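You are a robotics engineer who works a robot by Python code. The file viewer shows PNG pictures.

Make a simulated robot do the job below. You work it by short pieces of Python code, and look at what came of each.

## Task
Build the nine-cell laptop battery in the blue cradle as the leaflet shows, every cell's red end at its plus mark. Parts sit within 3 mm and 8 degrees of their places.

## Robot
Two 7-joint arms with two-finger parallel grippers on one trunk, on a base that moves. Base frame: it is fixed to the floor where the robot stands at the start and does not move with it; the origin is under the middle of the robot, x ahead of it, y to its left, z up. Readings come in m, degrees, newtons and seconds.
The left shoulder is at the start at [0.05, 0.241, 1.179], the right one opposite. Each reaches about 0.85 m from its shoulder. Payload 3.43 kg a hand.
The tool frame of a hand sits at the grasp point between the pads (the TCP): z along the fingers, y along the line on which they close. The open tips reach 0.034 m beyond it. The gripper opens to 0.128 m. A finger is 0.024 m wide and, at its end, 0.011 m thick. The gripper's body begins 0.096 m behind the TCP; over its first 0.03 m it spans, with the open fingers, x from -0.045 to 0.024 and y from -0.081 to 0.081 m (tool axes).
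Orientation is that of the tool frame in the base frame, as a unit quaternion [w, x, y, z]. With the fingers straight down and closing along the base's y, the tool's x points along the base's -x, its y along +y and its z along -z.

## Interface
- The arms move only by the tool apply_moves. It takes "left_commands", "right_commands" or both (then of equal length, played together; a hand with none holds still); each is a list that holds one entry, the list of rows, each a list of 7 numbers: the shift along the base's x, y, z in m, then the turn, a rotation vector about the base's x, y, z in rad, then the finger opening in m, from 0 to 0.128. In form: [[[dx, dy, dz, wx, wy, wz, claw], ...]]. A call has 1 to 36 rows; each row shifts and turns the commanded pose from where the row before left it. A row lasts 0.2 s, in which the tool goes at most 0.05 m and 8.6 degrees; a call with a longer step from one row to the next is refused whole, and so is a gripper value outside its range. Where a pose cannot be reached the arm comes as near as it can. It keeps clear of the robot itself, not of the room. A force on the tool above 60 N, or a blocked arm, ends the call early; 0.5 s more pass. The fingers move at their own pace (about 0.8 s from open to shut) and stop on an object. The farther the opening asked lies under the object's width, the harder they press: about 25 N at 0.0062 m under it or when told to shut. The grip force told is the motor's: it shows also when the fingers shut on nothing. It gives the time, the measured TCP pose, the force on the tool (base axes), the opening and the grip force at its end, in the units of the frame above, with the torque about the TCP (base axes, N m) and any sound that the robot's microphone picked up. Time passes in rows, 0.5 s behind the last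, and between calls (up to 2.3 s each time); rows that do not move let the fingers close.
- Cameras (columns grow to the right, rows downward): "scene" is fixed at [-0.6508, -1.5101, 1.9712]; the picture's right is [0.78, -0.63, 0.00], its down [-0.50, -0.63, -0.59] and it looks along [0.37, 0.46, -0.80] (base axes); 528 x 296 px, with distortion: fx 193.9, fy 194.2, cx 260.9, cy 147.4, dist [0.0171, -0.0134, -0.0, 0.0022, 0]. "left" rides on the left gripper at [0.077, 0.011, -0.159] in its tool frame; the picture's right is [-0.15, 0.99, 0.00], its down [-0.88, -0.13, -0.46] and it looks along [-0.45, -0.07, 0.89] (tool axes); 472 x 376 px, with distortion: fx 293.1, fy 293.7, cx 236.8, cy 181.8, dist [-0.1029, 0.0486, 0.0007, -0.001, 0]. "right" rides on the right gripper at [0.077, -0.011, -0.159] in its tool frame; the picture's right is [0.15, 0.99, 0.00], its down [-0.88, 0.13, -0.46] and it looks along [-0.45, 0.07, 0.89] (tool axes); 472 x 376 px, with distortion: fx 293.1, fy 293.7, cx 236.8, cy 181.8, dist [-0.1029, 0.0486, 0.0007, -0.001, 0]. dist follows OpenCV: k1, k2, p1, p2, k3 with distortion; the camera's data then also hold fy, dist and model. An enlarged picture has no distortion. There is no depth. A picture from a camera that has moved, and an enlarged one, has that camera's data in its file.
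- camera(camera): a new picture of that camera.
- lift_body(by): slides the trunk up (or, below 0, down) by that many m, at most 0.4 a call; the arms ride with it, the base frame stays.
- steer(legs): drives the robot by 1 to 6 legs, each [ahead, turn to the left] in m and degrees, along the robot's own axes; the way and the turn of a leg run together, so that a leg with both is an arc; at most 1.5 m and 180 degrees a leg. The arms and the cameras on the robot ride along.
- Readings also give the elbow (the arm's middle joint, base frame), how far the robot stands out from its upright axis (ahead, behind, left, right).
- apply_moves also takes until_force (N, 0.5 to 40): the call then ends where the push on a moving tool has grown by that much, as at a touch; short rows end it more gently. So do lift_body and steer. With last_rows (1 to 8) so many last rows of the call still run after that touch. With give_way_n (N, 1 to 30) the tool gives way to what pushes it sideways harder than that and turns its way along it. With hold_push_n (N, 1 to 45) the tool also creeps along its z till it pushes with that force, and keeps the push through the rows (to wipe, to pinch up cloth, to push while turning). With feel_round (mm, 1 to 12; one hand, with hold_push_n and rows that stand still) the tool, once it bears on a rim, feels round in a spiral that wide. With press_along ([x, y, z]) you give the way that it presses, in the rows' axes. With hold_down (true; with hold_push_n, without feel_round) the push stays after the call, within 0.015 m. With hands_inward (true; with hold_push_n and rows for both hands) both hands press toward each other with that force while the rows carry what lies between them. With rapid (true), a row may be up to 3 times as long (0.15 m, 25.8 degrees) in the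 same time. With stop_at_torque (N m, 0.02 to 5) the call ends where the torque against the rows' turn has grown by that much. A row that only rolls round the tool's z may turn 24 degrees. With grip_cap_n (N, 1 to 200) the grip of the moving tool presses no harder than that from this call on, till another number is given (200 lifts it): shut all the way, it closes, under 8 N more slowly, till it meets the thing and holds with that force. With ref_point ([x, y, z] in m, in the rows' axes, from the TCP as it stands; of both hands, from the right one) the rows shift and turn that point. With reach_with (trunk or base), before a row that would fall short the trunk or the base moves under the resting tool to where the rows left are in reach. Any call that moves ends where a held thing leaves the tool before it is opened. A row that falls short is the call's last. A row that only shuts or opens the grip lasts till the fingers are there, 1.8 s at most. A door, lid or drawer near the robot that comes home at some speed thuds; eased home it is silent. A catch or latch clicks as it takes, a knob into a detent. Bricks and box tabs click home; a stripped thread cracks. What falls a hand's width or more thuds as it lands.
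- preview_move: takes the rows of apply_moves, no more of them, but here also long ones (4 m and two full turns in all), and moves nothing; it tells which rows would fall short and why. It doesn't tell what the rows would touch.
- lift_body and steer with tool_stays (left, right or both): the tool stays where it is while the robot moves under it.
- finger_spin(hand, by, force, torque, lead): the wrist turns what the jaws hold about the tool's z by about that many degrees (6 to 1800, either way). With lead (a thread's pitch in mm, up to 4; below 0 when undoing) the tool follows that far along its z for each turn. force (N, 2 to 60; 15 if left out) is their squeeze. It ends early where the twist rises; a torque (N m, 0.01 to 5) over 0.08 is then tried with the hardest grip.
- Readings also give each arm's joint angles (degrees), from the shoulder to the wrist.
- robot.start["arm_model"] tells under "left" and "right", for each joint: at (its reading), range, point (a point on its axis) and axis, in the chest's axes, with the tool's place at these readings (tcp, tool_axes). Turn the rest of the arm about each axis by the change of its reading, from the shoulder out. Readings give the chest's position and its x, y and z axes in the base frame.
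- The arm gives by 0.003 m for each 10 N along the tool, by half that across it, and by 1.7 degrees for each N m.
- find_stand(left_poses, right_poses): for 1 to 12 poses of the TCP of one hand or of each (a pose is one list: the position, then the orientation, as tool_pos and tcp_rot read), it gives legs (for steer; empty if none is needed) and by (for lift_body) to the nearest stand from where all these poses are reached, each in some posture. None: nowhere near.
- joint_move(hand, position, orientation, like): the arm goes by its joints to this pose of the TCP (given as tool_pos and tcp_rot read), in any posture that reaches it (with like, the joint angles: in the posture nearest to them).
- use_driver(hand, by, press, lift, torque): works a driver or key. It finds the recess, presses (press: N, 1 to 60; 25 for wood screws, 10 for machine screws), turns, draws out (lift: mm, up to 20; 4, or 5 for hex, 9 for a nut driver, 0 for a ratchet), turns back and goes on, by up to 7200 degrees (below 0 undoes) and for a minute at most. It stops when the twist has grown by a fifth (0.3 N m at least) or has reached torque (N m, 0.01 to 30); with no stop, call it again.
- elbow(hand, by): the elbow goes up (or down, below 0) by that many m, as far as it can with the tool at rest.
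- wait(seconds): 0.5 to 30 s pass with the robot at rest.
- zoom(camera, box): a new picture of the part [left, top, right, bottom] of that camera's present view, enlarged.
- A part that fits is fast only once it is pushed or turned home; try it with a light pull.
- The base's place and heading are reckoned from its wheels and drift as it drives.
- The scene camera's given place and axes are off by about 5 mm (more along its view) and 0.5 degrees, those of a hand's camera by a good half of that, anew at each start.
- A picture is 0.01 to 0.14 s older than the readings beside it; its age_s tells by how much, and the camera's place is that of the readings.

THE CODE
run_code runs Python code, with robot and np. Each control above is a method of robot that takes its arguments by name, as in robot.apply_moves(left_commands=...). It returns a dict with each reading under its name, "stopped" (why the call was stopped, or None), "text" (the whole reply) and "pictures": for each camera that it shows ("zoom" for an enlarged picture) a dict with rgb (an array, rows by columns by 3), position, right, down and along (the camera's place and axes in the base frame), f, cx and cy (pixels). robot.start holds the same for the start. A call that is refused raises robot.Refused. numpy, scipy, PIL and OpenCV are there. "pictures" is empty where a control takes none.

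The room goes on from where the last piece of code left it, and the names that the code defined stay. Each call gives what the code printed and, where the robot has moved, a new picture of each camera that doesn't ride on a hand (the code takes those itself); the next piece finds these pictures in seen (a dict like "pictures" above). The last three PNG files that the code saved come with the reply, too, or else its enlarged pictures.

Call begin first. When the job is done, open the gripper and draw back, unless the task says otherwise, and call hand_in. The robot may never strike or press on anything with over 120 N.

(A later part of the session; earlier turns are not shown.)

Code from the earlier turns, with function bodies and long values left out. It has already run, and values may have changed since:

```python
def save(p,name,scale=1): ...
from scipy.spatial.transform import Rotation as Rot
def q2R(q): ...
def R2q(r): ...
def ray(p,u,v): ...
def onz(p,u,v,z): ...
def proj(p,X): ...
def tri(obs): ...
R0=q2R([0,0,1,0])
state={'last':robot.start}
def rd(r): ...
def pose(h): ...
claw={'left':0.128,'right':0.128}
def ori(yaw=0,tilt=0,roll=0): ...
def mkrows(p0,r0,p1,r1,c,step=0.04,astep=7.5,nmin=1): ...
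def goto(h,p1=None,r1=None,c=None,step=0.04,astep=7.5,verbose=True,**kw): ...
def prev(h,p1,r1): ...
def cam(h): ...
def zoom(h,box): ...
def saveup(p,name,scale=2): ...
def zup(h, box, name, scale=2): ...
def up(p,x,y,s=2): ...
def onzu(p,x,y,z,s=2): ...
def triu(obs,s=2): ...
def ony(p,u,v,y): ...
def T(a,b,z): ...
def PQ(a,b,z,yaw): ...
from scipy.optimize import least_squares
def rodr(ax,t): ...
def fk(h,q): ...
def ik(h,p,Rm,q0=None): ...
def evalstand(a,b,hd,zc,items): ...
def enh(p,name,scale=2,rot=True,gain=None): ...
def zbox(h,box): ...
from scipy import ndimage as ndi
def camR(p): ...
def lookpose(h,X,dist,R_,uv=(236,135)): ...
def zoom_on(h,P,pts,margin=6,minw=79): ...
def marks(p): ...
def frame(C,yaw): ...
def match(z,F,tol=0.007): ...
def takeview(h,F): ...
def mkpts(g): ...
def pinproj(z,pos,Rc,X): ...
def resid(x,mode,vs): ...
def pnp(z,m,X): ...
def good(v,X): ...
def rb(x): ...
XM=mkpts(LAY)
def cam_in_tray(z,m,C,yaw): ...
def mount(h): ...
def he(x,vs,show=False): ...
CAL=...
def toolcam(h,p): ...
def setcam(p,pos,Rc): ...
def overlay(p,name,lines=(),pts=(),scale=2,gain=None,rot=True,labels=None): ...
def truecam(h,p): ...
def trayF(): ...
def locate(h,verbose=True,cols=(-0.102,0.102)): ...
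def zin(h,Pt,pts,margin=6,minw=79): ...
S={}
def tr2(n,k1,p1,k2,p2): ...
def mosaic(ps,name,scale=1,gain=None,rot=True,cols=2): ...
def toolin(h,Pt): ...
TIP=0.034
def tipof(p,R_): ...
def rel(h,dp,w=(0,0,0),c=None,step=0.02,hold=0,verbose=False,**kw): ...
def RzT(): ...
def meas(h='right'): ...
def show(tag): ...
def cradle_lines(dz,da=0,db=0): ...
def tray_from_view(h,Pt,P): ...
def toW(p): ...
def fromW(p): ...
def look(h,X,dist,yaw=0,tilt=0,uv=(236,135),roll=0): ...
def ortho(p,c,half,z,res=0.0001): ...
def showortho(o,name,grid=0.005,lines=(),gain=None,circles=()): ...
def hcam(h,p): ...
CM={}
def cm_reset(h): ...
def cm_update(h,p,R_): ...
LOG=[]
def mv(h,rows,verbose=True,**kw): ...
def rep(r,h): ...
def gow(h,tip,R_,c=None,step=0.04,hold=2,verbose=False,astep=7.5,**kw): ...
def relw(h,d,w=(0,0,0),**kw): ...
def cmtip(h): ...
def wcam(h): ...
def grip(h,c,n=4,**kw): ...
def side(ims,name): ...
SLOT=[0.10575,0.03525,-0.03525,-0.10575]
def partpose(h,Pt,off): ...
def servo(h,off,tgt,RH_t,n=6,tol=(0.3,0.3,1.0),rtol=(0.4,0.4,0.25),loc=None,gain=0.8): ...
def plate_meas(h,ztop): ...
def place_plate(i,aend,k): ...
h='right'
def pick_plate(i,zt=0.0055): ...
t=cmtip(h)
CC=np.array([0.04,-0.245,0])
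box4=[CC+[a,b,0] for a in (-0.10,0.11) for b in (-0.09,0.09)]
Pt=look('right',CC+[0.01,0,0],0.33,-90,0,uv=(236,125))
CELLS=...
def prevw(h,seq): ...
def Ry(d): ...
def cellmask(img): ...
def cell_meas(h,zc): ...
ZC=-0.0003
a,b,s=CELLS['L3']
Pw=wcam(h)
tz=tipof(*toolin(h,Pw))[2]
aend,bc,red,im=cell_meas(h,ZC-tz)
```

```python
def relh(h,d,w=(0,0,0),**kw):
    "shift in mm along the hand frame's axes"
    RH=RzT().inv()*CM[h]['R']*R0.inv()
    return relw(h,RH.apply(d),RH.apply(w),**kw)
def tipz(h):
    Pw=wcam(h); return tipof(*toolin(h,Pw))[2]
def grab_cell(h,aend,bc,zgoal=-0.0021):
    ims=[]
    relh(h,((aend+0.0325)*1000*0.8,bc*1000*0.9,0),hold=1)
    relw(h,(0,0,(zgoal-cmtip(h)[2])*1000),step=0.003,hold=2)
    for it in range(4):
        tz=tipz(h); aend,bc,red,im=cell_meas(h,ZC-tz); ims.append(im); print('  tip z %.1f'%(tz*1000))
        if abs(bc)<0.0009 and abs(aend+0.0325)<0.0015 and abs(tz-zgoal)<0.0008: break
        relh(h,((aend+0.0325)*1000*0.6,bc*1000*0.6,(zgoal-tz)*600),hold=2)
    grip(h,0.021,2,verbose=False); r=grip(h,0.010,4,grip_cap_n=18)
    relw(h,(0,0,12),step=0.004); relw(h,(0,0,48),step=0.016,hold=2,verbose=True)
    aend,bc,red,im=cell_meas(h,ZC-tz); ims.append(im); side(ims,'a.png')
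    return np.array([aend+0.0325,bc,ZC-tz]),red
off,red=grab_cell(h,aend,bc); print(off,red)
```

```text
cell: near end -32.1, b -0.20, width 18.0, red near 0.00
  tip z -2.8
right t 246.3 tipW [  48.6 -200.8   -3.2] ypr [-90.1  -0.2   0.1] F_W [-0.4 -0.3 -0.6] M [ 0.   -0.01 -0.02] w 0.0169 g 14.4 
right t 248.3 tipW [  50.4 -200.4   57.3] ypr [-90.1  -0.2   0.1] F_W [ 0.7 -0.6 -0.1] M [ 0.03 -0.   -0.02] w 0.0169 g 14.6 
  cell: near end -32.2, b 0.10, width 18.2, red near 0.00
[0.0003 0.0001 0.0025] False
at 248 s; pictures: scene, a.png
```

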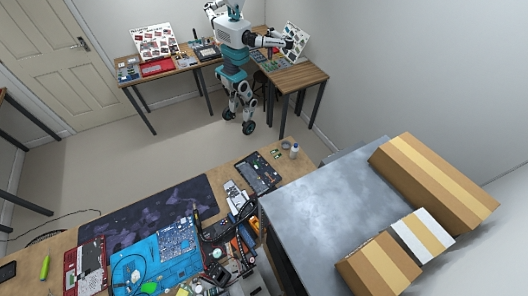

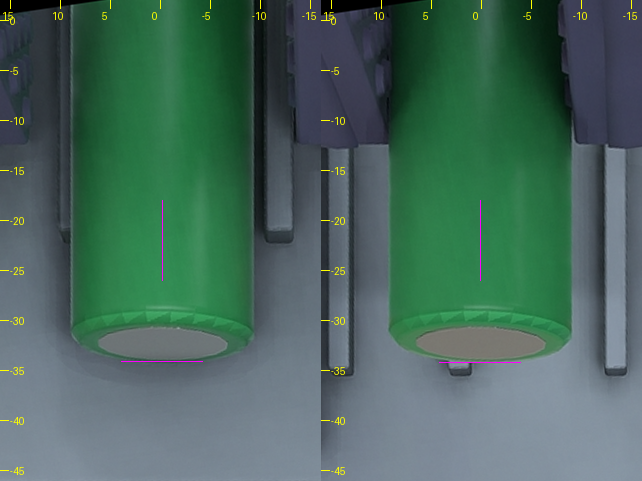

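```python
def fuse(h,Pw,obs,sp=0.0006,sr=0.1):
    "obs: list of (picture, model points, pixels); prior is Pw's camera"
    pos0,Rc0=np.array(Pw['position']),camR(Pw); c=CAL[h]; lever=c['R'].T@(np.array([0,0,0])-c['t'])
    def cp(x):
        dR=Rot.from_rotvec(x[3:]).as_matrix()
        return pos0+Rc0@(x[:3]+lever-dR@lever),Rc0@dR
    def f(x):
        pos,Rc=cp(x); out=[x[:3]/sp,np.degrees(x[3:])/sr]
        for z,X,uv in obs:
            e=(pinproj(z,pos,Rc,X)-uv).ravel()/0.15; out.append(np.sign(e)*np.sqrt(4*np.log1p(e*e/4)))
        return np.concatenate(out)
    def f0(x):
        pos,Rc=cp(x); out=[x[:3]/sp,np.degrees(x[3:])/sr]
        for z,X,uv in obs: out.append((pinproj(z,pos,Rc,X)-uv).ravel()/0.5)
        return np.concatenate(out)
    x=least_squares(f0,np.zeros(6),x_scale=0.001,loss='soft_l1').x
    x=least_squares(f,x,x_scale=0.001).x
    pos,Rc=cp(x); errs=[np.abs(pinproj(z,pos,Rc,X)-uv).max(1) for z,X,uv in obs]
    return setcam(Pw,pos,Rc),(np.concatenate(errs) if errs else np.array([])),x
hidden=set()
def locate2(h,verbose=True):
    Pw=wcam(h); I=lambda a,b,z=0: np.array([a,b,z])
    pts=np.array([XM[i] for i in range(18) if i not in hidden]); uv=proj(Pw,pts)
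    pts=pts[(uv[:,0]>3)&(uv[:,0]<469)&(uv[:,1]>3)&(uv[:,1]<262)] if len(pts) else pts
    if not len(pts): return Pw
    z=zin(h,Pw,pts,8); m=[k for k in match(z,I,0.003) if k[0] not in hidden]
    if m:
        c=np.array(z['position']); ar=[]
        for k in m:
            X=XM[k[0]]; q=pinproj(z,c,camR(z),np.array([X,X+[0.001,0,0],X+[0,0.001,0]]))
            ar.append(k[3]/abs(np.linalg.det(q[1:]-q[0])))
        m=[k for k,a in zip(m,ar) if a>(22 if k[0]<9 else 12.5)]
    if not m:
        if verbose: print('  no marks')
        return Pw
    P2,e,x=fuse(h,Pw,[(z,XM[[k[0] for k in m]],np.array([k[1:3] for k in m]))])
    if verbose: print('  marks',[k[0] for k in m],'good',int((e<0.4).sum()),'shift',(x[:3]*1000).round(1),np.degrees(x[3:]).round(2))
    return P2
COL=[0.0705,0,-0.0705]; ROW=[-0.028,0,0.028]
def gopart(h,off,X,RH,**kw):
    return gow(h,np.array(X)-RH.apply(off),RH*R0,**kw)
def cellbox(X): return [[np.array(X)+[sa*0.009,sb*0.0325,0] for sa,sb in ((1,1),(1,-1),(-1,-1),(-1,1),(1,1))]]
RHc=Ry(15)*Rot.from_euler('z',-90,degrees=True)
tgt=np.array([ROW[0],COL[0],0.009])
gopart(h,off,tgt+[0,0,0.052],RHc,step=0.025,hold=0)
gopart(h,off,tgt+[0,0,0.024],RHc,step=0.008,verbose=True)
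Pt=servo(h,off,tgt+[0,0,0.021],RHc,n=4,tol=(0.6,0.5,1.5),rtol=(0.7,0.7,0.5),loc=lambda:locate2(h))
overlay(Pt,'a.png',cellbox(partpose(h,Pt,off)[0]))
```

```text
right t 252.4 tipW [-30.5  71.3  30.9] ypr [-89.9   0.3 -14.8] F_W [ 0.1  0.  -0.4] M [ 0.   -0.01 -0.03] w 0.0169 g 14.0 
  marks [3, 16, 17] good 3 shift [0.2 0.6 0.1] [-0.03  0.01  0.01]
  err [ 0.84 -0.09 -2.95] rot [-0.24  0.24 -0.1 ]
  marks [3, 16, 17] good 3 shift [-0.1  0.9  0.2] [-0.03  0.01 -0.  ]
  err [-0.04  0.51 -0.43] rot [-0.24  0.23 -0.09]
  marks [3, 16, 17] good 3 shift [0.9 0.1 0.3] [0.01 0.02 0.04]
  err [-0.6  -0.45  0.18] rot [-0.25  0.26 -0.1 ]
at 254 s; pictures: scene, a.png
```

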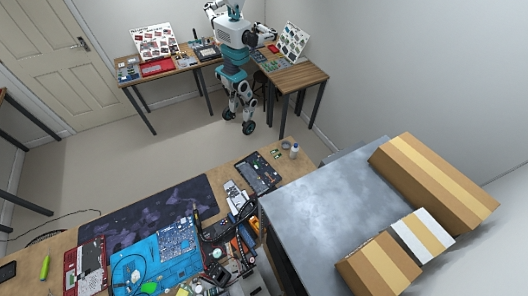

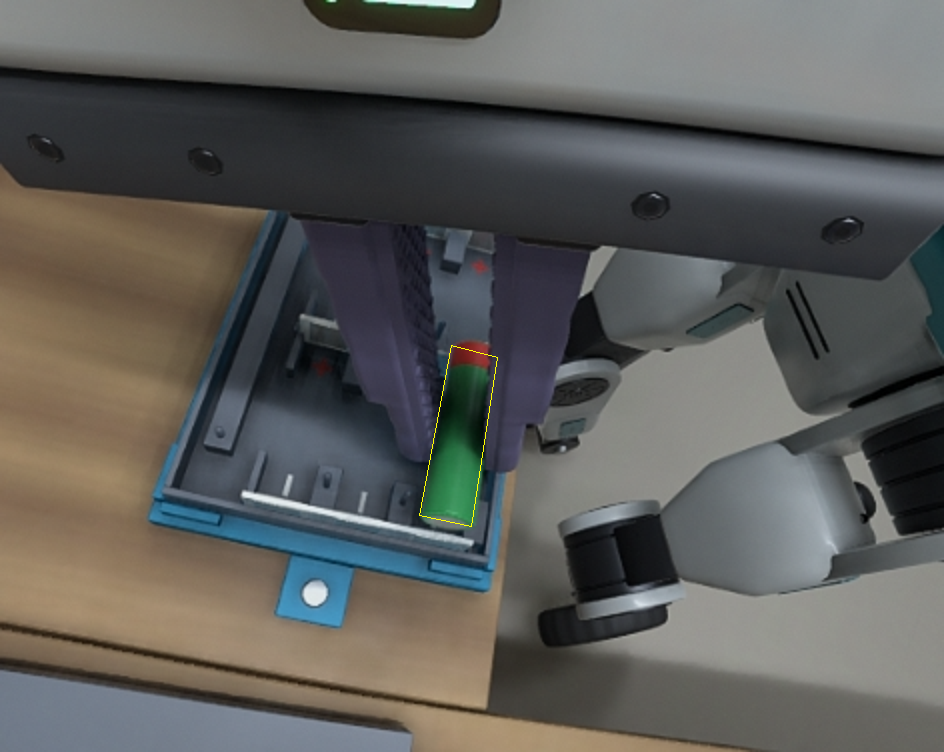

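```python
r=relw(h,(0.3,0,-14),step=0.002,until_force=3)
if not r['stopped']: r=relw(h,(0,0,-10),step=0.0006,until_force=3,verbose=True)
Pt=locate2(h); print(partpose(h,Pt,off)[0]*1000)
z=zin(h,Pt,[tgt+[0.025,0.04,0],tgt+[-0.025,0.04,0],tgt+[0.025,0,0],tgt+[-0.025,0,0]]); overlay(z,'a.png',cellbox(tgt))
```

```text
right t 259.5 tipW [-28.1  72.1   7.8] ypr [-90.    0.3 -15. ] F_W [0.8 0.2 1.4] M [-0.01  0.02 -0.01] w 0.0169 g 14.4 STOP stopped in row 16 (right hand): the force on the tool changed by as much as was asked; the comm
  marks [17] good 1 shift [ 0.5  0.5 -0.1] [-0.    0.01  0.02]
[-27.5327  71.6943  10.1102]
at 260 s; pictures: scene, a.png
```

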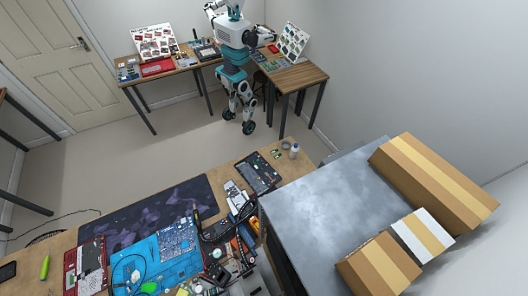

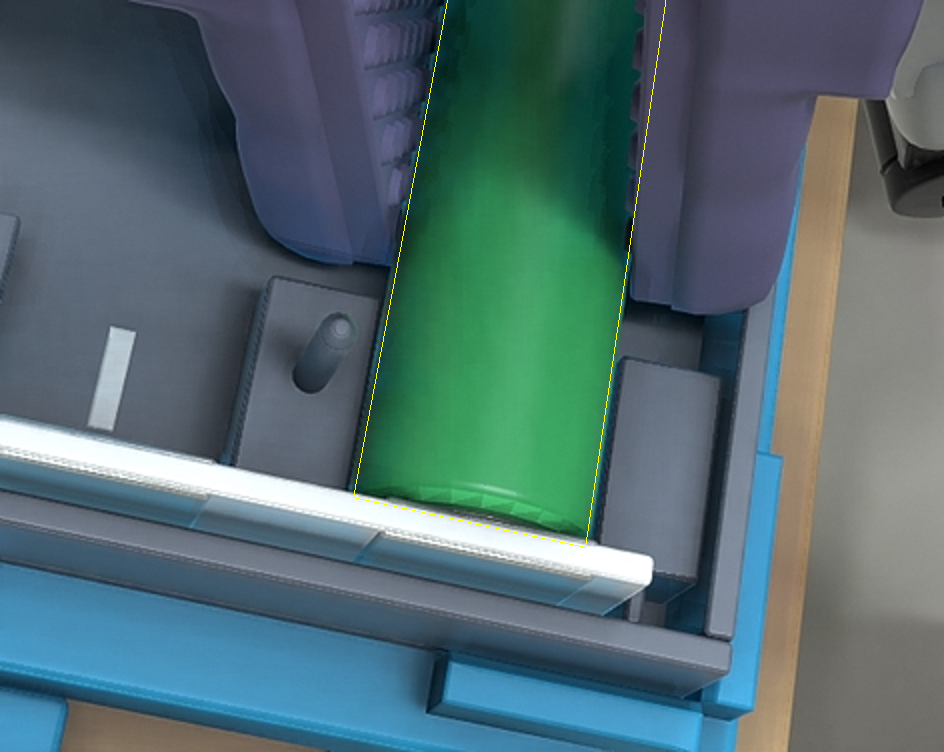

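```python
RHv=Rot.from_euler('z',-90,degrees=True)
def snapped(t0): return any(t>t0 and any('snap' in l or 'click' in l for l in ex) for t,ex in LOG)
def release_and_press(h,tgt,RHv,force=5,t0=None):
    relw(h,(0,0,0.4)); grip(h,0.0205,3,verbose=False)
    relh(h,(0,0,20),step=0.004)
    if t0 is not None and snapped(t0): 
        relw(h,(0,0,20),step=0.01); return
    gow(h,tgt+[0,0,0.022],RHv*R0,c=0.0,step=0.008,hold=3)
    t0=state['last']['time']
    r=relw(h,(0,0,-8),step=0.002,until_force=force)
    if not r['stopped']: r=relw(h,(0,0,-8),step=0.0006,until_force=force)
    print('  pressed at tip z %.1f'%(tipz(h)*1000),'snap',snapped(t0))
    relw(h,(0,0,30),step=0.01,hold=1)
release_and_press(h,tgt,RHv)
grip(h,0.06,3,verbose=False)
Pt=locate2(h); z=zin(h,Pt,[tgt+[0.025,0.04,0],tgt+[-0.025,0.04,0],tgt+[0.025,-0.04,0],tgt+[-0.025,-0.04,0]]); overlay(z,'a.png',cellbox(tgt))
```

```text
right t 268.1 tipW [-28.6  68.5  18.5] ypr [-89.9  -0.1  -0.1] F_W [-0.6 -0.4  0.5] M [0.02 0.01 0.  ] w 0.0 g 19.7 STOP stopped in row 12 (right hand): the force on the tool changed by as much as was asked; the comm
   >> ['heard: snap']
  pressed at tip z 19.2 snap True
  marks [3, 4, 5, 16, 17] good 5 shift [ 0.3  0.1 -0. ] [-0.04  0.02 -0.05]
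at 270 s; pictures: scene, a.png
```

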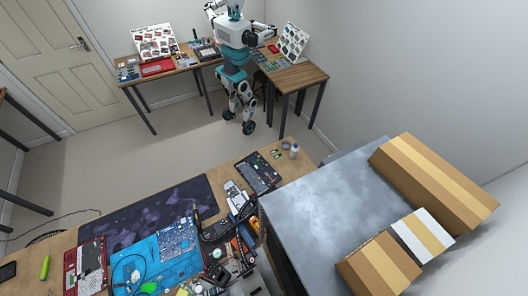

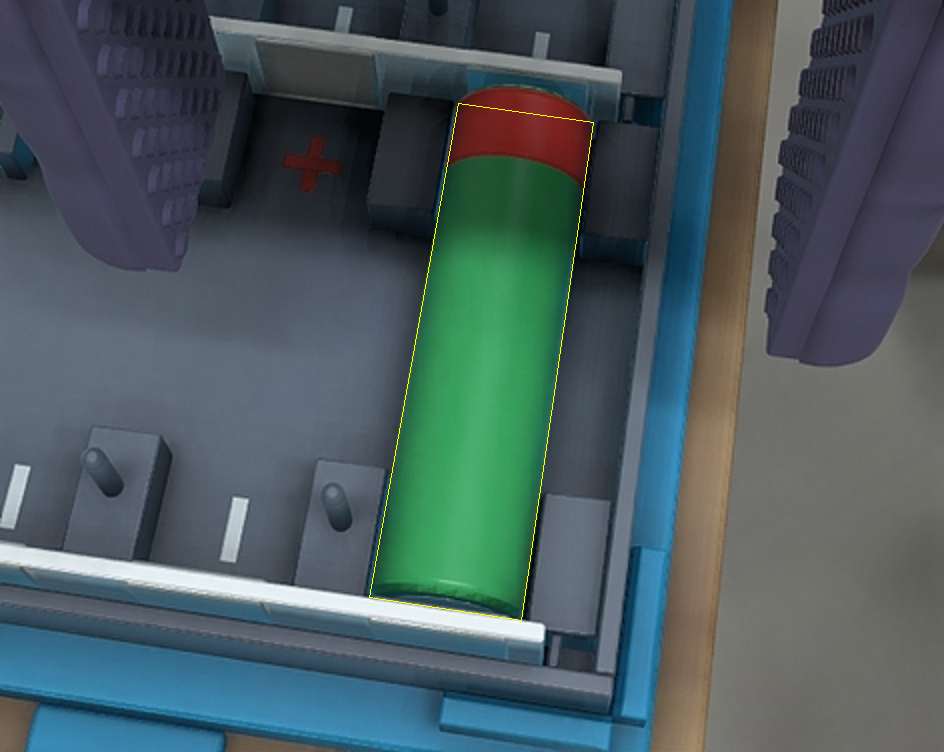

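```python
def hide(ci,ri):
    i=3*(2-ci)+ri; hidden.add(i); hidden.add(9+i)
hide(0,0)
def fetch_cell(n,yaw=-90):
    a,b,s=CELLS[n]
    t=cmtip(h)
    if t[2]<0.055: relw(h,(0,0,(0.06-t[2])*1000),step=0.02)
    gow(h,(a,b,0.06),ori(yaw),c=0.026,step=0.03,hold=0)
    gow(h,(a,b,0.013),ori(yaw),step=0.012); tz=tipz(h)
    aend,bc,red,im=cell_meas(h,ZC-tz)
    if abs(bc)>0.005 or abs(aend+0.0325)>0.005: side([im],'a.png'); raise Exception('cell not where expected')
    off,red=grab_cell(h,aend,bc)
    w=state['last'][h+'_gripper_width']
    if not 0.0155<w<0.019: raise Exception('grip odd')
    return off,red
def put_cell(off,red,ci,ri,tilt=15):
    assert not red, 'red end would be at the minus mark'
    RHc=Ry(tilt)*RHv; tgt=np.array([ROW[ri],COL[ci],0.009])
    gopart(h,off,tgt+[0,0,0.052],RHc,step=0.025,hold=0)
    gopart(h,off,tgt+[0,0,0.024],RHc,step=0.008)
    Pt=servo(h,off,tgt+[0,0,0.021],RHc,n=4,tol=(0.7,0.55,1.5),rtol=(0.7,0.7,0.5),loc=lambda:locate2(h))
    t0=state['last']['time']
    r=relw(h,(0,0,-14),step=0.002,until_force=3)
    if not r['stopped']: r=relw(h,(0,0,-10),step=0.0006,until_force=3,verbose=True)
    Pt=locate2(h); X=partpose(h,Pt,off)[0]; print('  cell at',((X-tgt)*1000).round(1))
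    z=zin(h,Pt,[tgt+[0.025,0.04,0],tgt+[-0.025,0.04,0],tgt+[0.025,0,0],tgt+[-0.025,0,0]]); overlay(z,'b.png',cellbox(tgt))
    if X[2]>0.0135: print('NOT DOWN'); return False
    release_and_press(h,tgt,RHv,t0=t0); hide(ci,ri)
    grip(h,0.06,3,verbose=False)
    Pt=locate2(h); z=zin(h,Pt,[tgt+[0.025,0.04,0],tgt+[-0.025,0.04,0],tgt+[0.025,-0.04,0],tgt+[-0.025,-0.04,0]]); overlay(z,'c.png',cellbox(tgt))
    return snapped(t0)
off,red=fetch_cell('L2'); print(off,red)
print(put_cell(off,red,0,1))
```

```text
cell: near end -31.3, b 1.95, width 18.1, red near 0.00
  cell: near end -32.9, b 0.00, width 18.0, red near 0.00
  tip z -2.8
right t 279.6 tipW [  85.1 -199.6   -2.8] ypr [-90.3   0.1  -0.2] F_W [-2.1  1.3  0.6] M [0.05 0.11 0.01] w 0.017 g 14.4 
right t 281.9 tipW [  84.9 -201.5   59.1] ypr [-90.3   0.    0. ] F_W [-0.4 -0.6 -0.4] M [0.   0.   0.03] w 0.017 g 13.5 
  cell: near end -32.1, b 0.00, width 18.2, red near 0.00
[0.0004 0.     0.0025] False
  marks [4, 17] good 2 shift [ 0.8 -0.2  0.2] [ 0.02  0.05 -0.03]
  err [-0.52 -1.84 -1.21] rot [-0.27 -0.03 -0.09]
  marks [4, 17] good 2 shift [1.4 0.6 0.2] [0.01 0.04 0.03]
  err [-0.62  0.23 -0.65] rot [-0.22  0.02 -0.06]
right t 292.5 tipW [-1.  71.2  7. ] ypr [-90.1   0.3 -15.1] F_W [-0.5 -0.2 -0.5] M [ 0.02  0.07 -0.04] w 0.017 g 14.1 STOP stopped in row 17 (right hand): the force on the tool changed by as much as was asked; the comm
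  marks [17] good 1 shift [ 0.8  0.7 -0. ] [-0.01  0.01  0.02]
  cell at [0.5 0.  1. ]
   >> ['heard: pop']
   >> ['heard: snap']
  marks [3, 4, 5, 17] good 4 shift [ 0.8  0.5 -0.3] [-0.05  0.02  0.07]
True
at 298 s; pictures: scene, a.png, b.png, c.png
```

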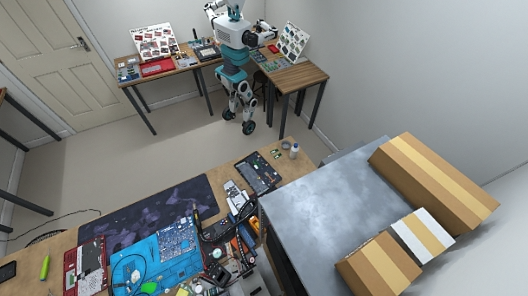

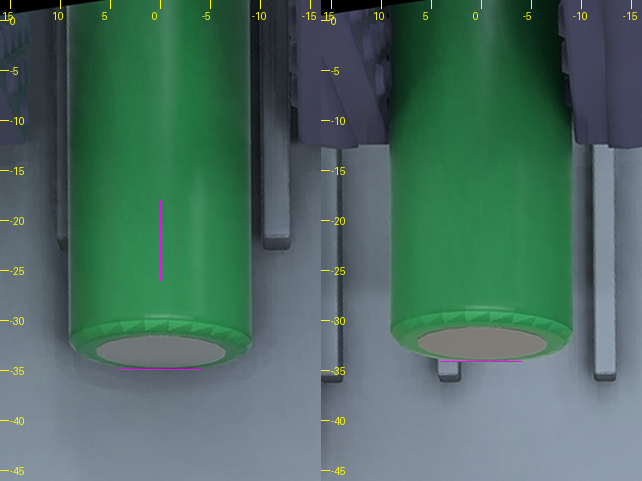

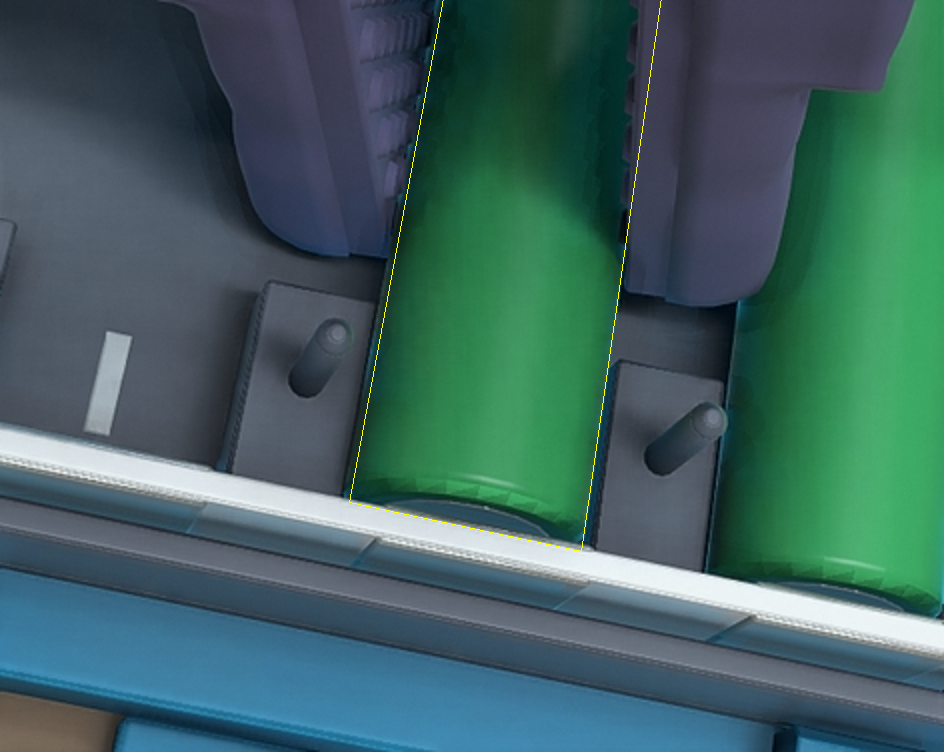

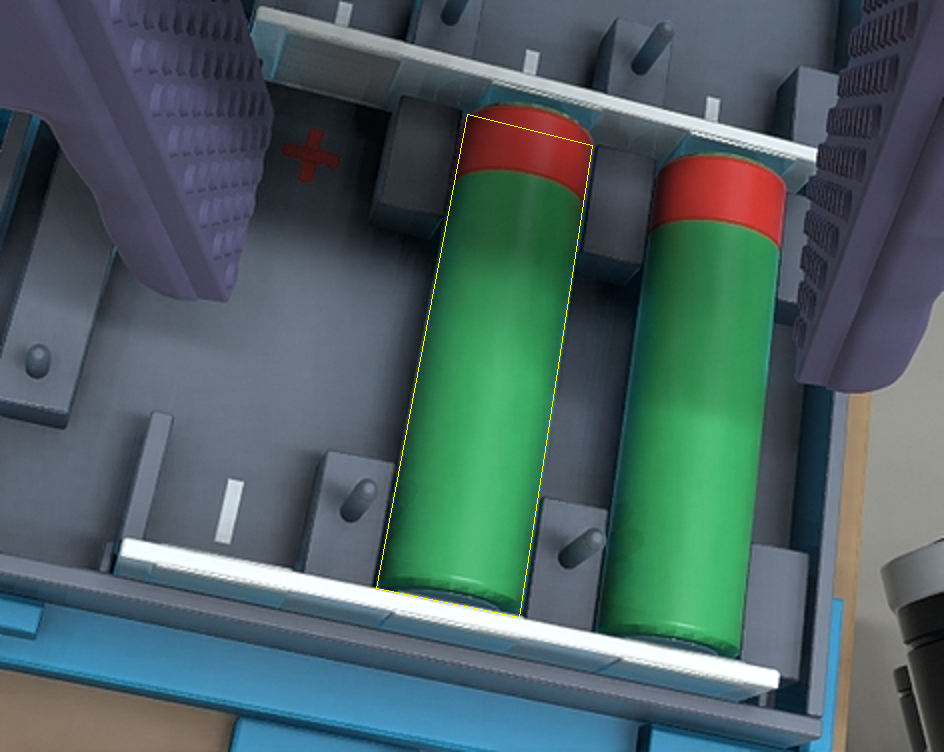

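```python
print(LOG[-3:])
def press(h,X,RHv,force=5,up=30):
    "X: the point on the part's top"
    X=np.array(X,float)
    gow(h,X+[0,0,0.013],RHv*R0,c=0.0,step=0.012,hold=4)
    t0=state['last']['time']
    r=relw(h,(0,0,-8),step=0.002,until_force=force)
    if not r['stopped']: r=relw(h,(0,0,-9),step=0.0006,until_force=force)
    print('  pressed at tip z %.1f'%(tipz(h)*1000),'snap',snapped(t0))
    relw(h,(0,0,up),step=0.01,hold=1)
    return snapped(t0)
press(h,(ROW[1],COL[0],0.018),RHv,up=14)
press(h,(ROW[0],COL[0],0.018),RHv)
```

```text
[(268.1, ['heard: snap']), (294.0, ['heard: pop']), (295.5, ['heard: snap'])]
right t 303.8 tipW [ 1.3 70.6 17.4] ypr [-90.    0.    0.3] F_W [ 0.4 -0.5 -0.1] M [-0.    0.01 -0.02] w 0.0001 g 0.0 STOP stopped in row 12 (right hand): the force on the tool changed by as much as was asked; the comm
   >> ['heard: snap']
  pressed at tip z 17.5 snap True
right t 310.7 tipW [-28.5  69.3  17.7] ypr [-90.   -0.5  -0.1] F_W [-0.1 -0.3  0.8] M [-0.02 -0.01 -0.02] w 0.0001 g 0.0 STOP stopped in row 15 (right hand): the force on the tool changed by as much as was asked; the comm
  pressed at tip z 18.4 snap False
at 312 s; pictures: scene
```

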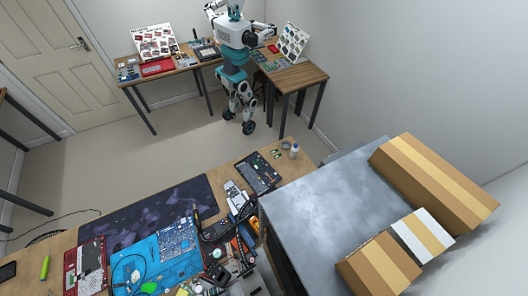

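```python
def release_plan(ci,ri,d):
    best=None; w=20.9
    for th in range(10,21):
        s,c=np.sin(np.radians(th)),np.cos(np.radians(th))
        lat,z0=w*c+d*s,w*s-d*c; zl=-w*s-d*c
        hs=[0.5,(5.4 if (ci,ri)==(2,2) else 0.8)-9-zl]
        if ri==0: hs.append(3.6-18.2*s/c+d/c)
        else: hs.append(np.sqrt(81-(28-lat-0.7)**2)+0.6-z0)
        if ri==2 and ci<2: hs.append((w/c-21.2)/(s/c)-1)
        if best is None or max(hs)<best[1]: best=(th,max(hs))
    return best
def put_cell(off,red,ci,ri):
    assert not red, 'red end would be at the minus mark'
    tilt,hr=release_plan(ci,ri,off[2]*1000+0.7); print('  tilt',tilt,'release at +%.1f'%hr)
    RHc=Ry(tilt)*RHv; tgt=np.array([ROW[ri],COL[ci],0.009])
    gopart(h,off,tgt+[0,0,0.052],RHc,step=0.025,hold=0)
    gopart(h,off,tgt+[0,0,0.024],RHc,step=0.008)
    Pt=servo(h,off,tgt+[0,0,0.021],RHc,n=4,tol=(0.7,0.55,1.5),rtol=(0.7,0.7,0.5),loc=lambda:locate2(h,False))
    t0=state['last']['time']; X=partpose(h,Pt,off)[0]
    r=relw(h,(0,0,(0.009-X[2])*1000+hr+3.5),step=0.002,until_force=3,hold=2)
    if not r['stopped']:
        Pt=locate2(h,False); X=partpose(h,Pt,off)[0]; e=(tgt-X)*1000; print('  half way',(-e).round(1))
        r=relw(h,(e[0]*0.6,e[1]*0.5,e[2]+hr),step=0.001,until_force=3,hold=2)
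    Pt=locate2(h); X=partpose(h,Pt,off)[0]; print('  cell at',((X-tgt)*1000).round(1))
    z=zin(h,Pt,[tgt+[0.025,0.04,0],tgt+[-0.025,0.04,0],tgt+[0.025,0,0],tgt+[-0.025,0,0]]); overlay(z,'b.png',cellbox(tgt))
    if X[2]>0.009+hr/1000+0.002: print('NOT DOWN'); return False
    if r['stopped']: relw(h,(0,0,1.5),hold=1)
    grip(h,0.0198,3,verbose=False); relh(h,(0,0,21),step=0.004); hide(ci,ri)
    ok=press(h,tgt+[0,0,0.009],RHv)
    grip(h,0.06,3,verbose=False)
    Pt=locate2(h); z=zin(h,Pt,[tgt+[0.025,0.04,0],tgt+[-0.025,0.04,0],tgt+[0.025,-0.04,0],tgt+[-0.025,-0.04,0]]); overlay(z,'c.png',cellbox(tgt))
    return [x for x in LOG if x[0]>t0]
grab_cell.__defaults__=(-0.0012,)
print([[release_plan(ci,ri,2.0) for ri in range(3)] for ci in (0,2)])
off,red=fetch_cell('L5'); print(off,red)
print(put_cell(off,red,0,2))
```

```text
[[(16, 0.5), (20, np.float64(1.017117740136035)), (19, np.float64(1.6261972664989157))], [(16, 0.5), (20, np.float64(1.017117740136035)), (14, np.float64(3.670533348986649))]]
  cell: near end -32.1, b 0.10, width 18.1, red near 0.00
  cell: near end -33.6, b 0.00, width 18.3, red near 0.00
  tip z -0.9
right t 320.4 tipW [ -27.3 -200.8   -0.9] ypr [-89.9   0.2  -0.3] F_W [ 0.3 -0.8  0. ] M [ 0.02 -0.02 -0.03] w 0.0171 g 15.5 
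right t 322.4 tipW [ -26.2 -201.8   60.3] ypr [-89.9   0.2  -0.3] F_W [ 0.   0.4 -1. ] M [-0.02 -0.02  0.  ] w 0.0171 g 15.3 
  cell: near end -33.6, b 0.10, width 18.2, red near 0.00
[-0.0011  0.0001  0.0006] False
  tilt 18 release at +1.4
  err [-0.81  1.28 -2.  ] rot [-0.11  0.01 -0.08]
  err [-1.15  0.45 -0.82] rot [-0.08 -0.03 -0.03]
  err [-0.35  0.15 -0.76] rot [-0.16 -0.04  0.06]
  half way [-1.   0.2  3.3]
  marks [3] good 1 shift [-0.2  0.9 -0.2] [-0.04 -0.02 -0.02]
  cell at [-0.4 -0.8  3.2]
right t 340.4 tipW [29.3 71.  18.5] ypr [-90.1  -0.2  -0.1] F_W [ 1.  -1.4 -0.1] M [-0.07  0.03  0.03] w 0.0 g 8.2 STOP stopped in row 14 (right hand): the force on the tool changed by as much as was asked; the comm
   >> ['heard: snap']
  pressed at tip z 18.5 snap True
  marks [4, 5] good 2 shift [0.5 0.1 0.2] [-0.    0.03 -0.  ]
[(340.4, ['heard: snap'])]
at 343 s; pictures: scene, a.png, b.png, c.png
```

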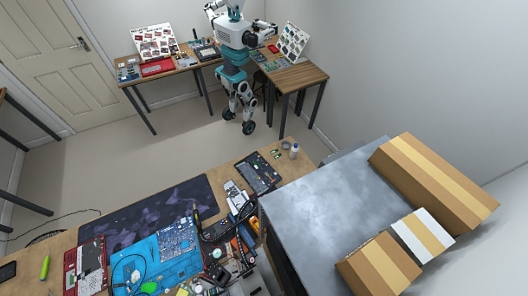

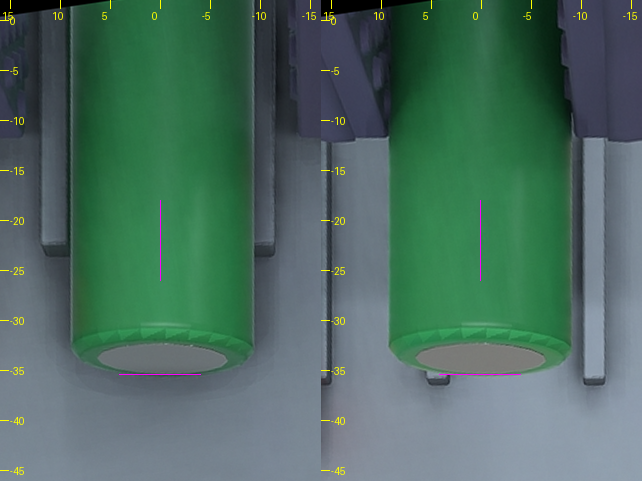

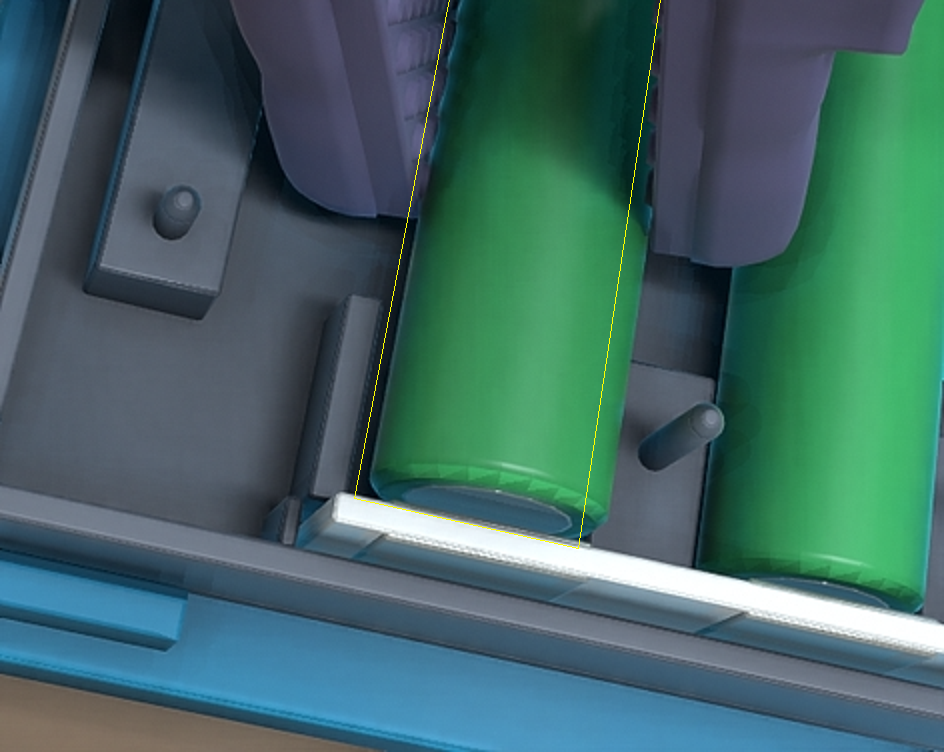

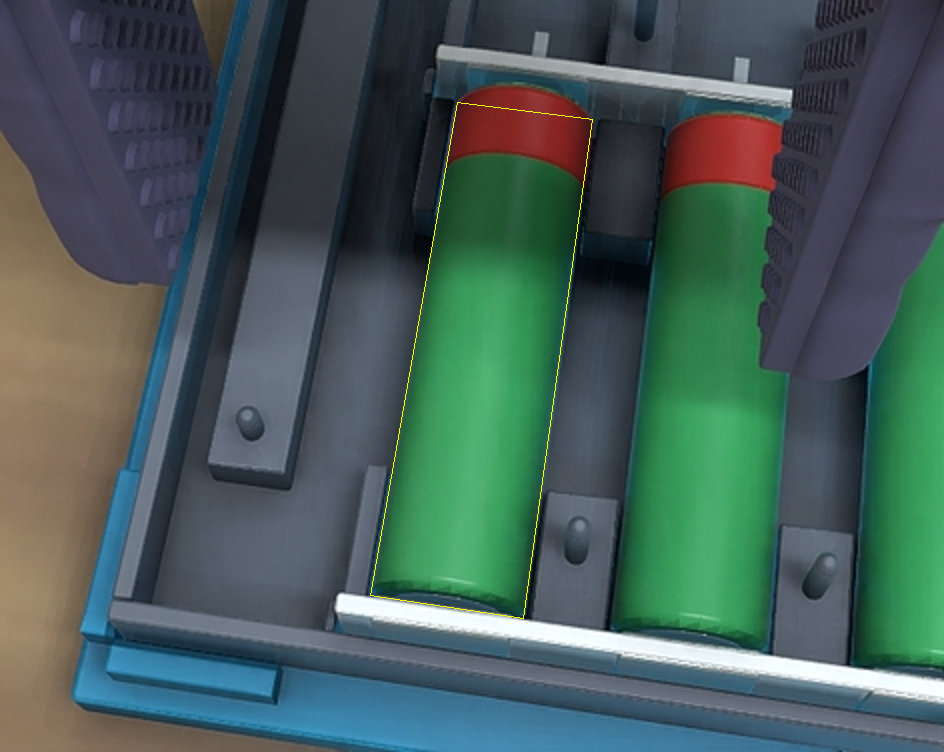

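```python
def sample(z,X):
    uv=pinproj(z,np.array(z['position']),camR(z),X.reshape(-1,3)); H,W=z['rgb'].shape[:2]
    ok=(uv[:,0]>1)&(uv[:,0]<W-2)&(uv[:,1]>1)&(uv[:,1]<H-2)
    g=ndi.map_coordinates(np.asarray(z['rgb']).min(2).astype(float),[uv[:,1],uv[:,0]],order=1)
    return np.where(ok,g,np.nan).reshape(X.shape[:-1])
def find_edge(z,X,n,t,rng=0.0025,avg=0.0008):
    "bright inside, dark toward n"
    s=np.arange(-rng-0.0012,rng+0.0012,0.00005)
    P=X+s[:,None,None]*n+np.linspace(-avg,avg,5)[None,:,None]*t
    g=sample(z,P).mean(1)
    if np.isnan(g).any(): return None
    k=14; d=g[:-2*k]-g[2*k:]; i=d.argmax()+k
    if i<k+6 or i>len(s)-k-7: return None
    hi=g[max(0,i-22):i-4].max(); lo=np.median(g[i+8:i+22])
    if hi<140 or hi-lo<55: return None
    mid=(hi+lo)/2; j=[q for q in range(i-10,min(i+12,len(s)-1)) if g[q]>=mid>g[q+1]]
    if len(j)!=1: return None
    j=j[0]; return s[j]+(g[j]-mid)/(g[j]-g[j+1])*0.00005
EA,EB=np.array([1.,0,0]),np.array([0,1.,0])
ZPL=0.0178
def plate_edges(z):
    c=np.array(z['position']); out=[]
    for i,b in enumerate(SLOT):
        sg=1 if c[1]<b else -1; found=[]
        for a in (-0.038,-0.0175,-0.014,-0.0105,0.0105,0.014,0.0175,0.038):
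            X=np.array([a,b+sg*0.001,ZPL]); s=find_edge(z,X,sg*EB,EA)
            if s is not None: found.append((X,EA,X+sg*EB*s,sg*s))
        if len(found)<2: continue
        db=np.median([f[3] for f in found]); found=[f for f in found if abs(f[3]-db)<0.0005]
        out+=[f[:3] for f in found]
        for sa in (1,-1):
            if sa*c[0]<0.042:
                X=np.array([sa*0.040,b+db,ZPL]); s=find_edge(z,X,sa*EA,EB,avg=0.0004)
                if s is not None: out.append((X-db*EB,EB,X+sa*EA*s))
    if not out: return None
    X=np.array([o[0] for o in out]); t=np.array([o[1] for o in out]); uv=pinproj(z,c,camR(z),np.array([o[2] for o in out]))
    return z,X,t,uv
def fuse2(h,Pw,pts,edges,sp=0.0007,sr=0.1):
    pos0,Rc0=np.array(Pw['position']),camR(Pw); c=CAL[h]; lever=c['R'].T@(-c['t'])
    def cp(x):
        dR=Rot.from_rotvec(x[3:]).as_matrix()
        return pos0+Rc0@(x[:3]+lever-dR@lever),Rc0@dR
    def res(x):
        pos,Rc=cp(x); out=[]
        for z,X,uv in pts: out.append((pinproj(z,pos,Rc,X)-uv).ravel()/0.15)
        for z,X,t,uv in edges:
            p=pinproj(z,pos,Rc,X); q=pinproj(z,pos,Rc,X+0.001*t)-p; L=np.linalg.norm(q,axis=1)
            e=(q[:,0]*(uv-p)[:,1]-q[:,1]*(uv-p)[:,0])/L/L  # mm
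            out.append(e/np.where(t[:,0]>0.5,0.2,0.12))
        return np.concatenate(out) if out else np.zeros(0)
    pri=lambda x:np.r_[x[:3]/sp,np.degrees(x[3:])/sr]
    x=least_squares(lambda x:np.r_[pri(x),res(x)/3],np.zeros(6),x_scale=0.001,loss='soft_l1').x
    def f(x):
        e=res(x); return np.r_[pri(x),np.sign(e)*np.sqrt(4*np.log1p(e*e/4))]
    x=least_squares(f,x,x_scale=0.001).x
    return setcam(Pw,*cp(x)),res(x),x
def good_marks(z):
    I=lambda a,b,z=0: np.array([a,b,z])
    m=[k for k in match(z,I,0.003) if k[0] not in hidden]; c=np.array(z['position']); out=[]
    for k in m:
        X=XM[k[0]]; q=pinproj(z,c,camR(z),np.array([X,X+[0.001,0,0],X+[0,0.001,0]]))
        if k[3]/abs(np.linalg.det(q[1:]-q[0]))>(22 if k[0]<9 else 12.5): out.append(k)
    return out
def locate2(h,verbose=True,usemarks=True,useedges=True):
    Pw=wcam(h); pts=[];edges=[]; nm=0
    for b0,b1 in ((0.11,0.03),(0.04,-0.04),(-0.03,-0.11)):
        X=np.array([(a,b,0.01) for a in np.linspace(-0.045,0.045,5) for b in np.linspace(b0,b1,5)]); uv=proj(Pw,X)
        cz=(X-Pw['position'])@Pw['along']
        X=X[(cz>0.05)&(uv[:,0]>0)&(uv[:,0]<472)&(uv[:,1]>-8)&(uv[:,1]<265)]
        if len(X)<4: continue
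        z=zin(h,Pw,X,5)
        if usemarks:
            m=good_marks(z); nm+=len(m)
            if m: pts.append((z,XM[[k[0] for k in m]],np.array([k[1:3] for k in m])))
        if useedges:
            e=plate_edges(z)
            if e: edges.append(e)
    P2,e,x=fuse2(h,Pw,pts,edges)
    if verbose: print('  marks',nm,'edges',sum(int((k[2][:,0]>0.5).sum()) for k in edges),'ends',sum(int((k[2][:,0]<0.5).sum()) for k in edges),'outliers',int((np.abs(e)>3).sum()),'rms',np.sqrt(np.median(e**2)).round(2) if len(e) else None,'shift',(x[:3]*1000).round(1),np.degrees(x[3:]).round(2))
    return P2
for tip,R_ in [((0,0,0.05),Ry(18)*ori(-90)),((0.0,-0.07,0.05),Ry(18)*ori(-90)),((0.0,-0.046,0.05),ori(0)),((0.03,0.024,0.05),ori(0))]:
    gow(h,tip,R_,c=0.018,step=0.025)
    for um,ue in ((1,0),(0,1),(1,1)):
        Pt=locate2(h,True,um,ue); X,RH=partpose(h,Pt,np.zeros(3)); print('     ',(X*1000).round(2),RH.as_euler('ZYX',degrees=True).round(2))
saveup(Pt,'a.png')
```

```text
marks 9 edges 0 ends 0 outliers 1 rms 0.51 shift [ 0.3  0.4 -0. ] [0.01 0.02 0.03]
      [-0.06 -1.06 49.8 ] [-90.17   0.32 -17.9 ]
  marks 0 edges 28 ends 2 outliers 0 rms 0.18 shift [0.1 0.4 0.3] [0.01 0.   0.03]
      [-0.25 -1.24 49.54] [-90.18   0.32 -17.91]
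  marks 9 edges 28 ends 2 outliers 1 rms 0.37 shift [ 0.2  0.6 -0. ] [0.08 0.05 0.02]
      [-0.05 -1.12 49.89] [-90.17   0.39 -17.89]
  marks 14 edges 0 ends 0 outliers 0 rms 0.66 shift [0.3 0.9 0.7] [-0.02  0.07  0.11]
      [  0.22 -71.12  50.85] [-90.2    0.39 -17.8 ]
  marks 0 edges 22 ends 2 outliers 0 rms 0.19 shift [0.5 0.9 0.9] [0.   0.   0.06]
      [  0.21 -71.15  50.63] [-90.19   0.4  -17.89]
  marks 14 edges 22 ends 2 outliers 0 rms 0.28 shift [0.3 0.9 0.7] [0.   0.08 0.11]
      [  0.21 -71.14  50.79] [-90.2    0.41 -17.8 ]
  marks 17 edges 0 ends 0 outliers 0 rms 0.32 shift [-0.  -0.4  0.2] [ 0.03  0.07 -0.09]
      [  0.43 -46.04  50.01] [ 0.16 -0.21  0.2 ]
  marks 0 edges 48 ends 6 outliers 0 rms 0.14 shift [-0.  -0.3  0.4] [ 0.04  0.02 -0.08]
      [  0.56 -46.03  49.95] [ 0.13 -0.2   0.16]
  marks 18 edges 48 ends 6 outliers 0 rms 0.25 shift [ 0.  -0.4  0.3] [ 0.04  0.04 -0.09]
      [  0.44 -46.02  50.01] [ 0.15 -0.2   0.17]
  marks 21 edges 0 ends 0 outliers 3 rms 0.5 shift [0.2 0.7 0.2] [ 0.03 -0.06 -0.07]
      [31.07 25.5  48.88] [-0.03 -0.08 -0.04]
  marks 0 edges 46 ends 4 outliers 0 rms 0.14 shift [0.2 0.8 0.4] [ 0.03 -0.07 -0.07]
      [31.25 25.45 48.75] [-0.02 -0.08 -0.05]
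  marks 21 edges 46 ends 4 outliers 3 rms 0.26 shift [0.2 0.7 0.3] [ 0.05 -0.08 -0.07]
      [31.1  25.5  48.82] [-0.03 -0.06 -0.06]
at 350 s; pictures: scene, a.png
```

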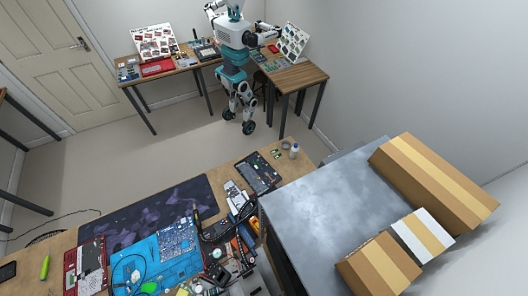

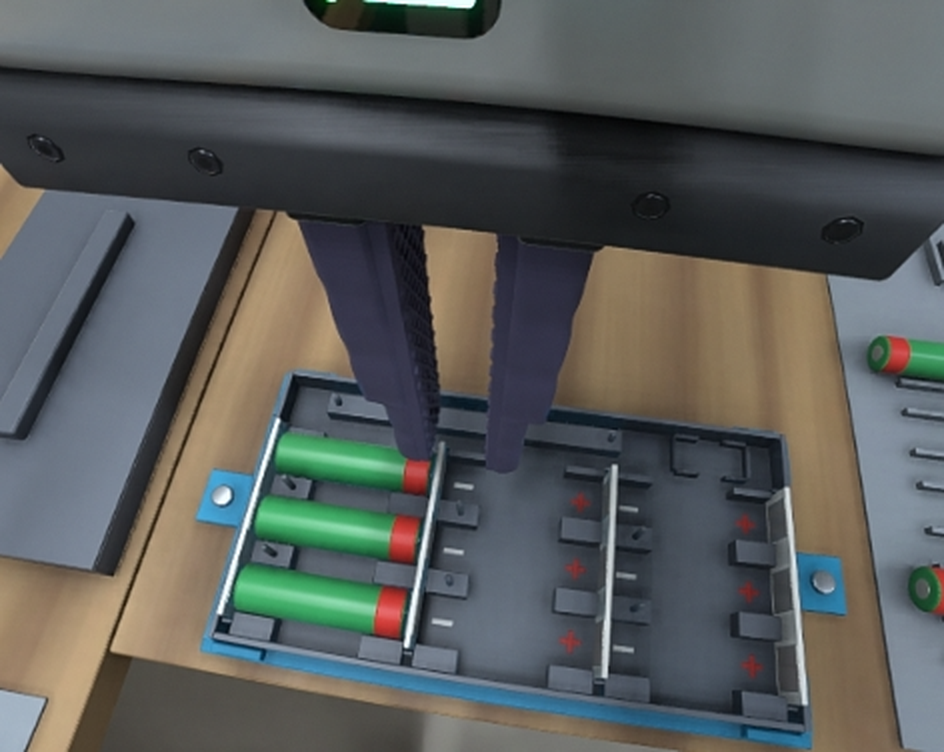

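```python
grab_cell.__defaults__=(-0.0015,)
off,red=fetch_cell('R2'); print(off,red)
print(put_cell(off,red,1,0))
```

```text
cell: near end -31.9, b 2.50, width 18.0, red near 0.00
  cell: near end -33.8, b -0.90, width 18.4, red near 0.00
  tip z -1.5
right t 359.3 tipW [  85.3 -288.1   -1.5] ypr [-89.9   0.1   0.2] F_W [ 0.9 -0.1 -0.2] M [0.04 0.03 0.02] w 0.0168 g 14.9 
right t 361.3 tipW [  83.  -287.2   60.4] ypr [-89.9   0.    0.2] F_W [-0.5  0.3  0.3] M [-0.02 -0.    0.05] w 0.0168 g 15.6 
  cell: near end -33.9, b 0.05, width 18.1, red near 0.00
[-0.0014  0.0001  0.0012] False
  tilt 16 release at +0.5
  err [-0.46 -0.42 -4.42] rot [-0.07  0.06 -0.21]
  err [-0.   -0.35  0.91] rot [-0.05  0.06 -0.18]
  half way [0.6 0.3 4. ]
  marks 3 edges 21 ends 5 outliers 1 rms 0.58 shift [ 0.8  0.5 -0.3] [ 0.14  0.05 -0.05]
  cell at [0.3 0.1 0.4]
right t 378.7 tipW [-29.   -0.5  18.9] ypr [-90.2   0.2  -0.3] F_W [-0.  -0.3  1. ] M [ 0.01  0.   -0.03] w 0.0 g 3.9 STOP stopped in row 13 (right hand): the force on the tool changed by as much as was asked; the comm
   >> ['heard: snap']
  pressed at tip z 18.7 snap True
  marks 7 edges 34 ends 4 outliers 0 rms 0.27 shift [ 1.   0.7 -0.2] [ 0.09 -0.02  0.04]
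[(378.7, ['heard: snap'])]
at 381 s; pictures: scene, a.png, b.png, c.png
```

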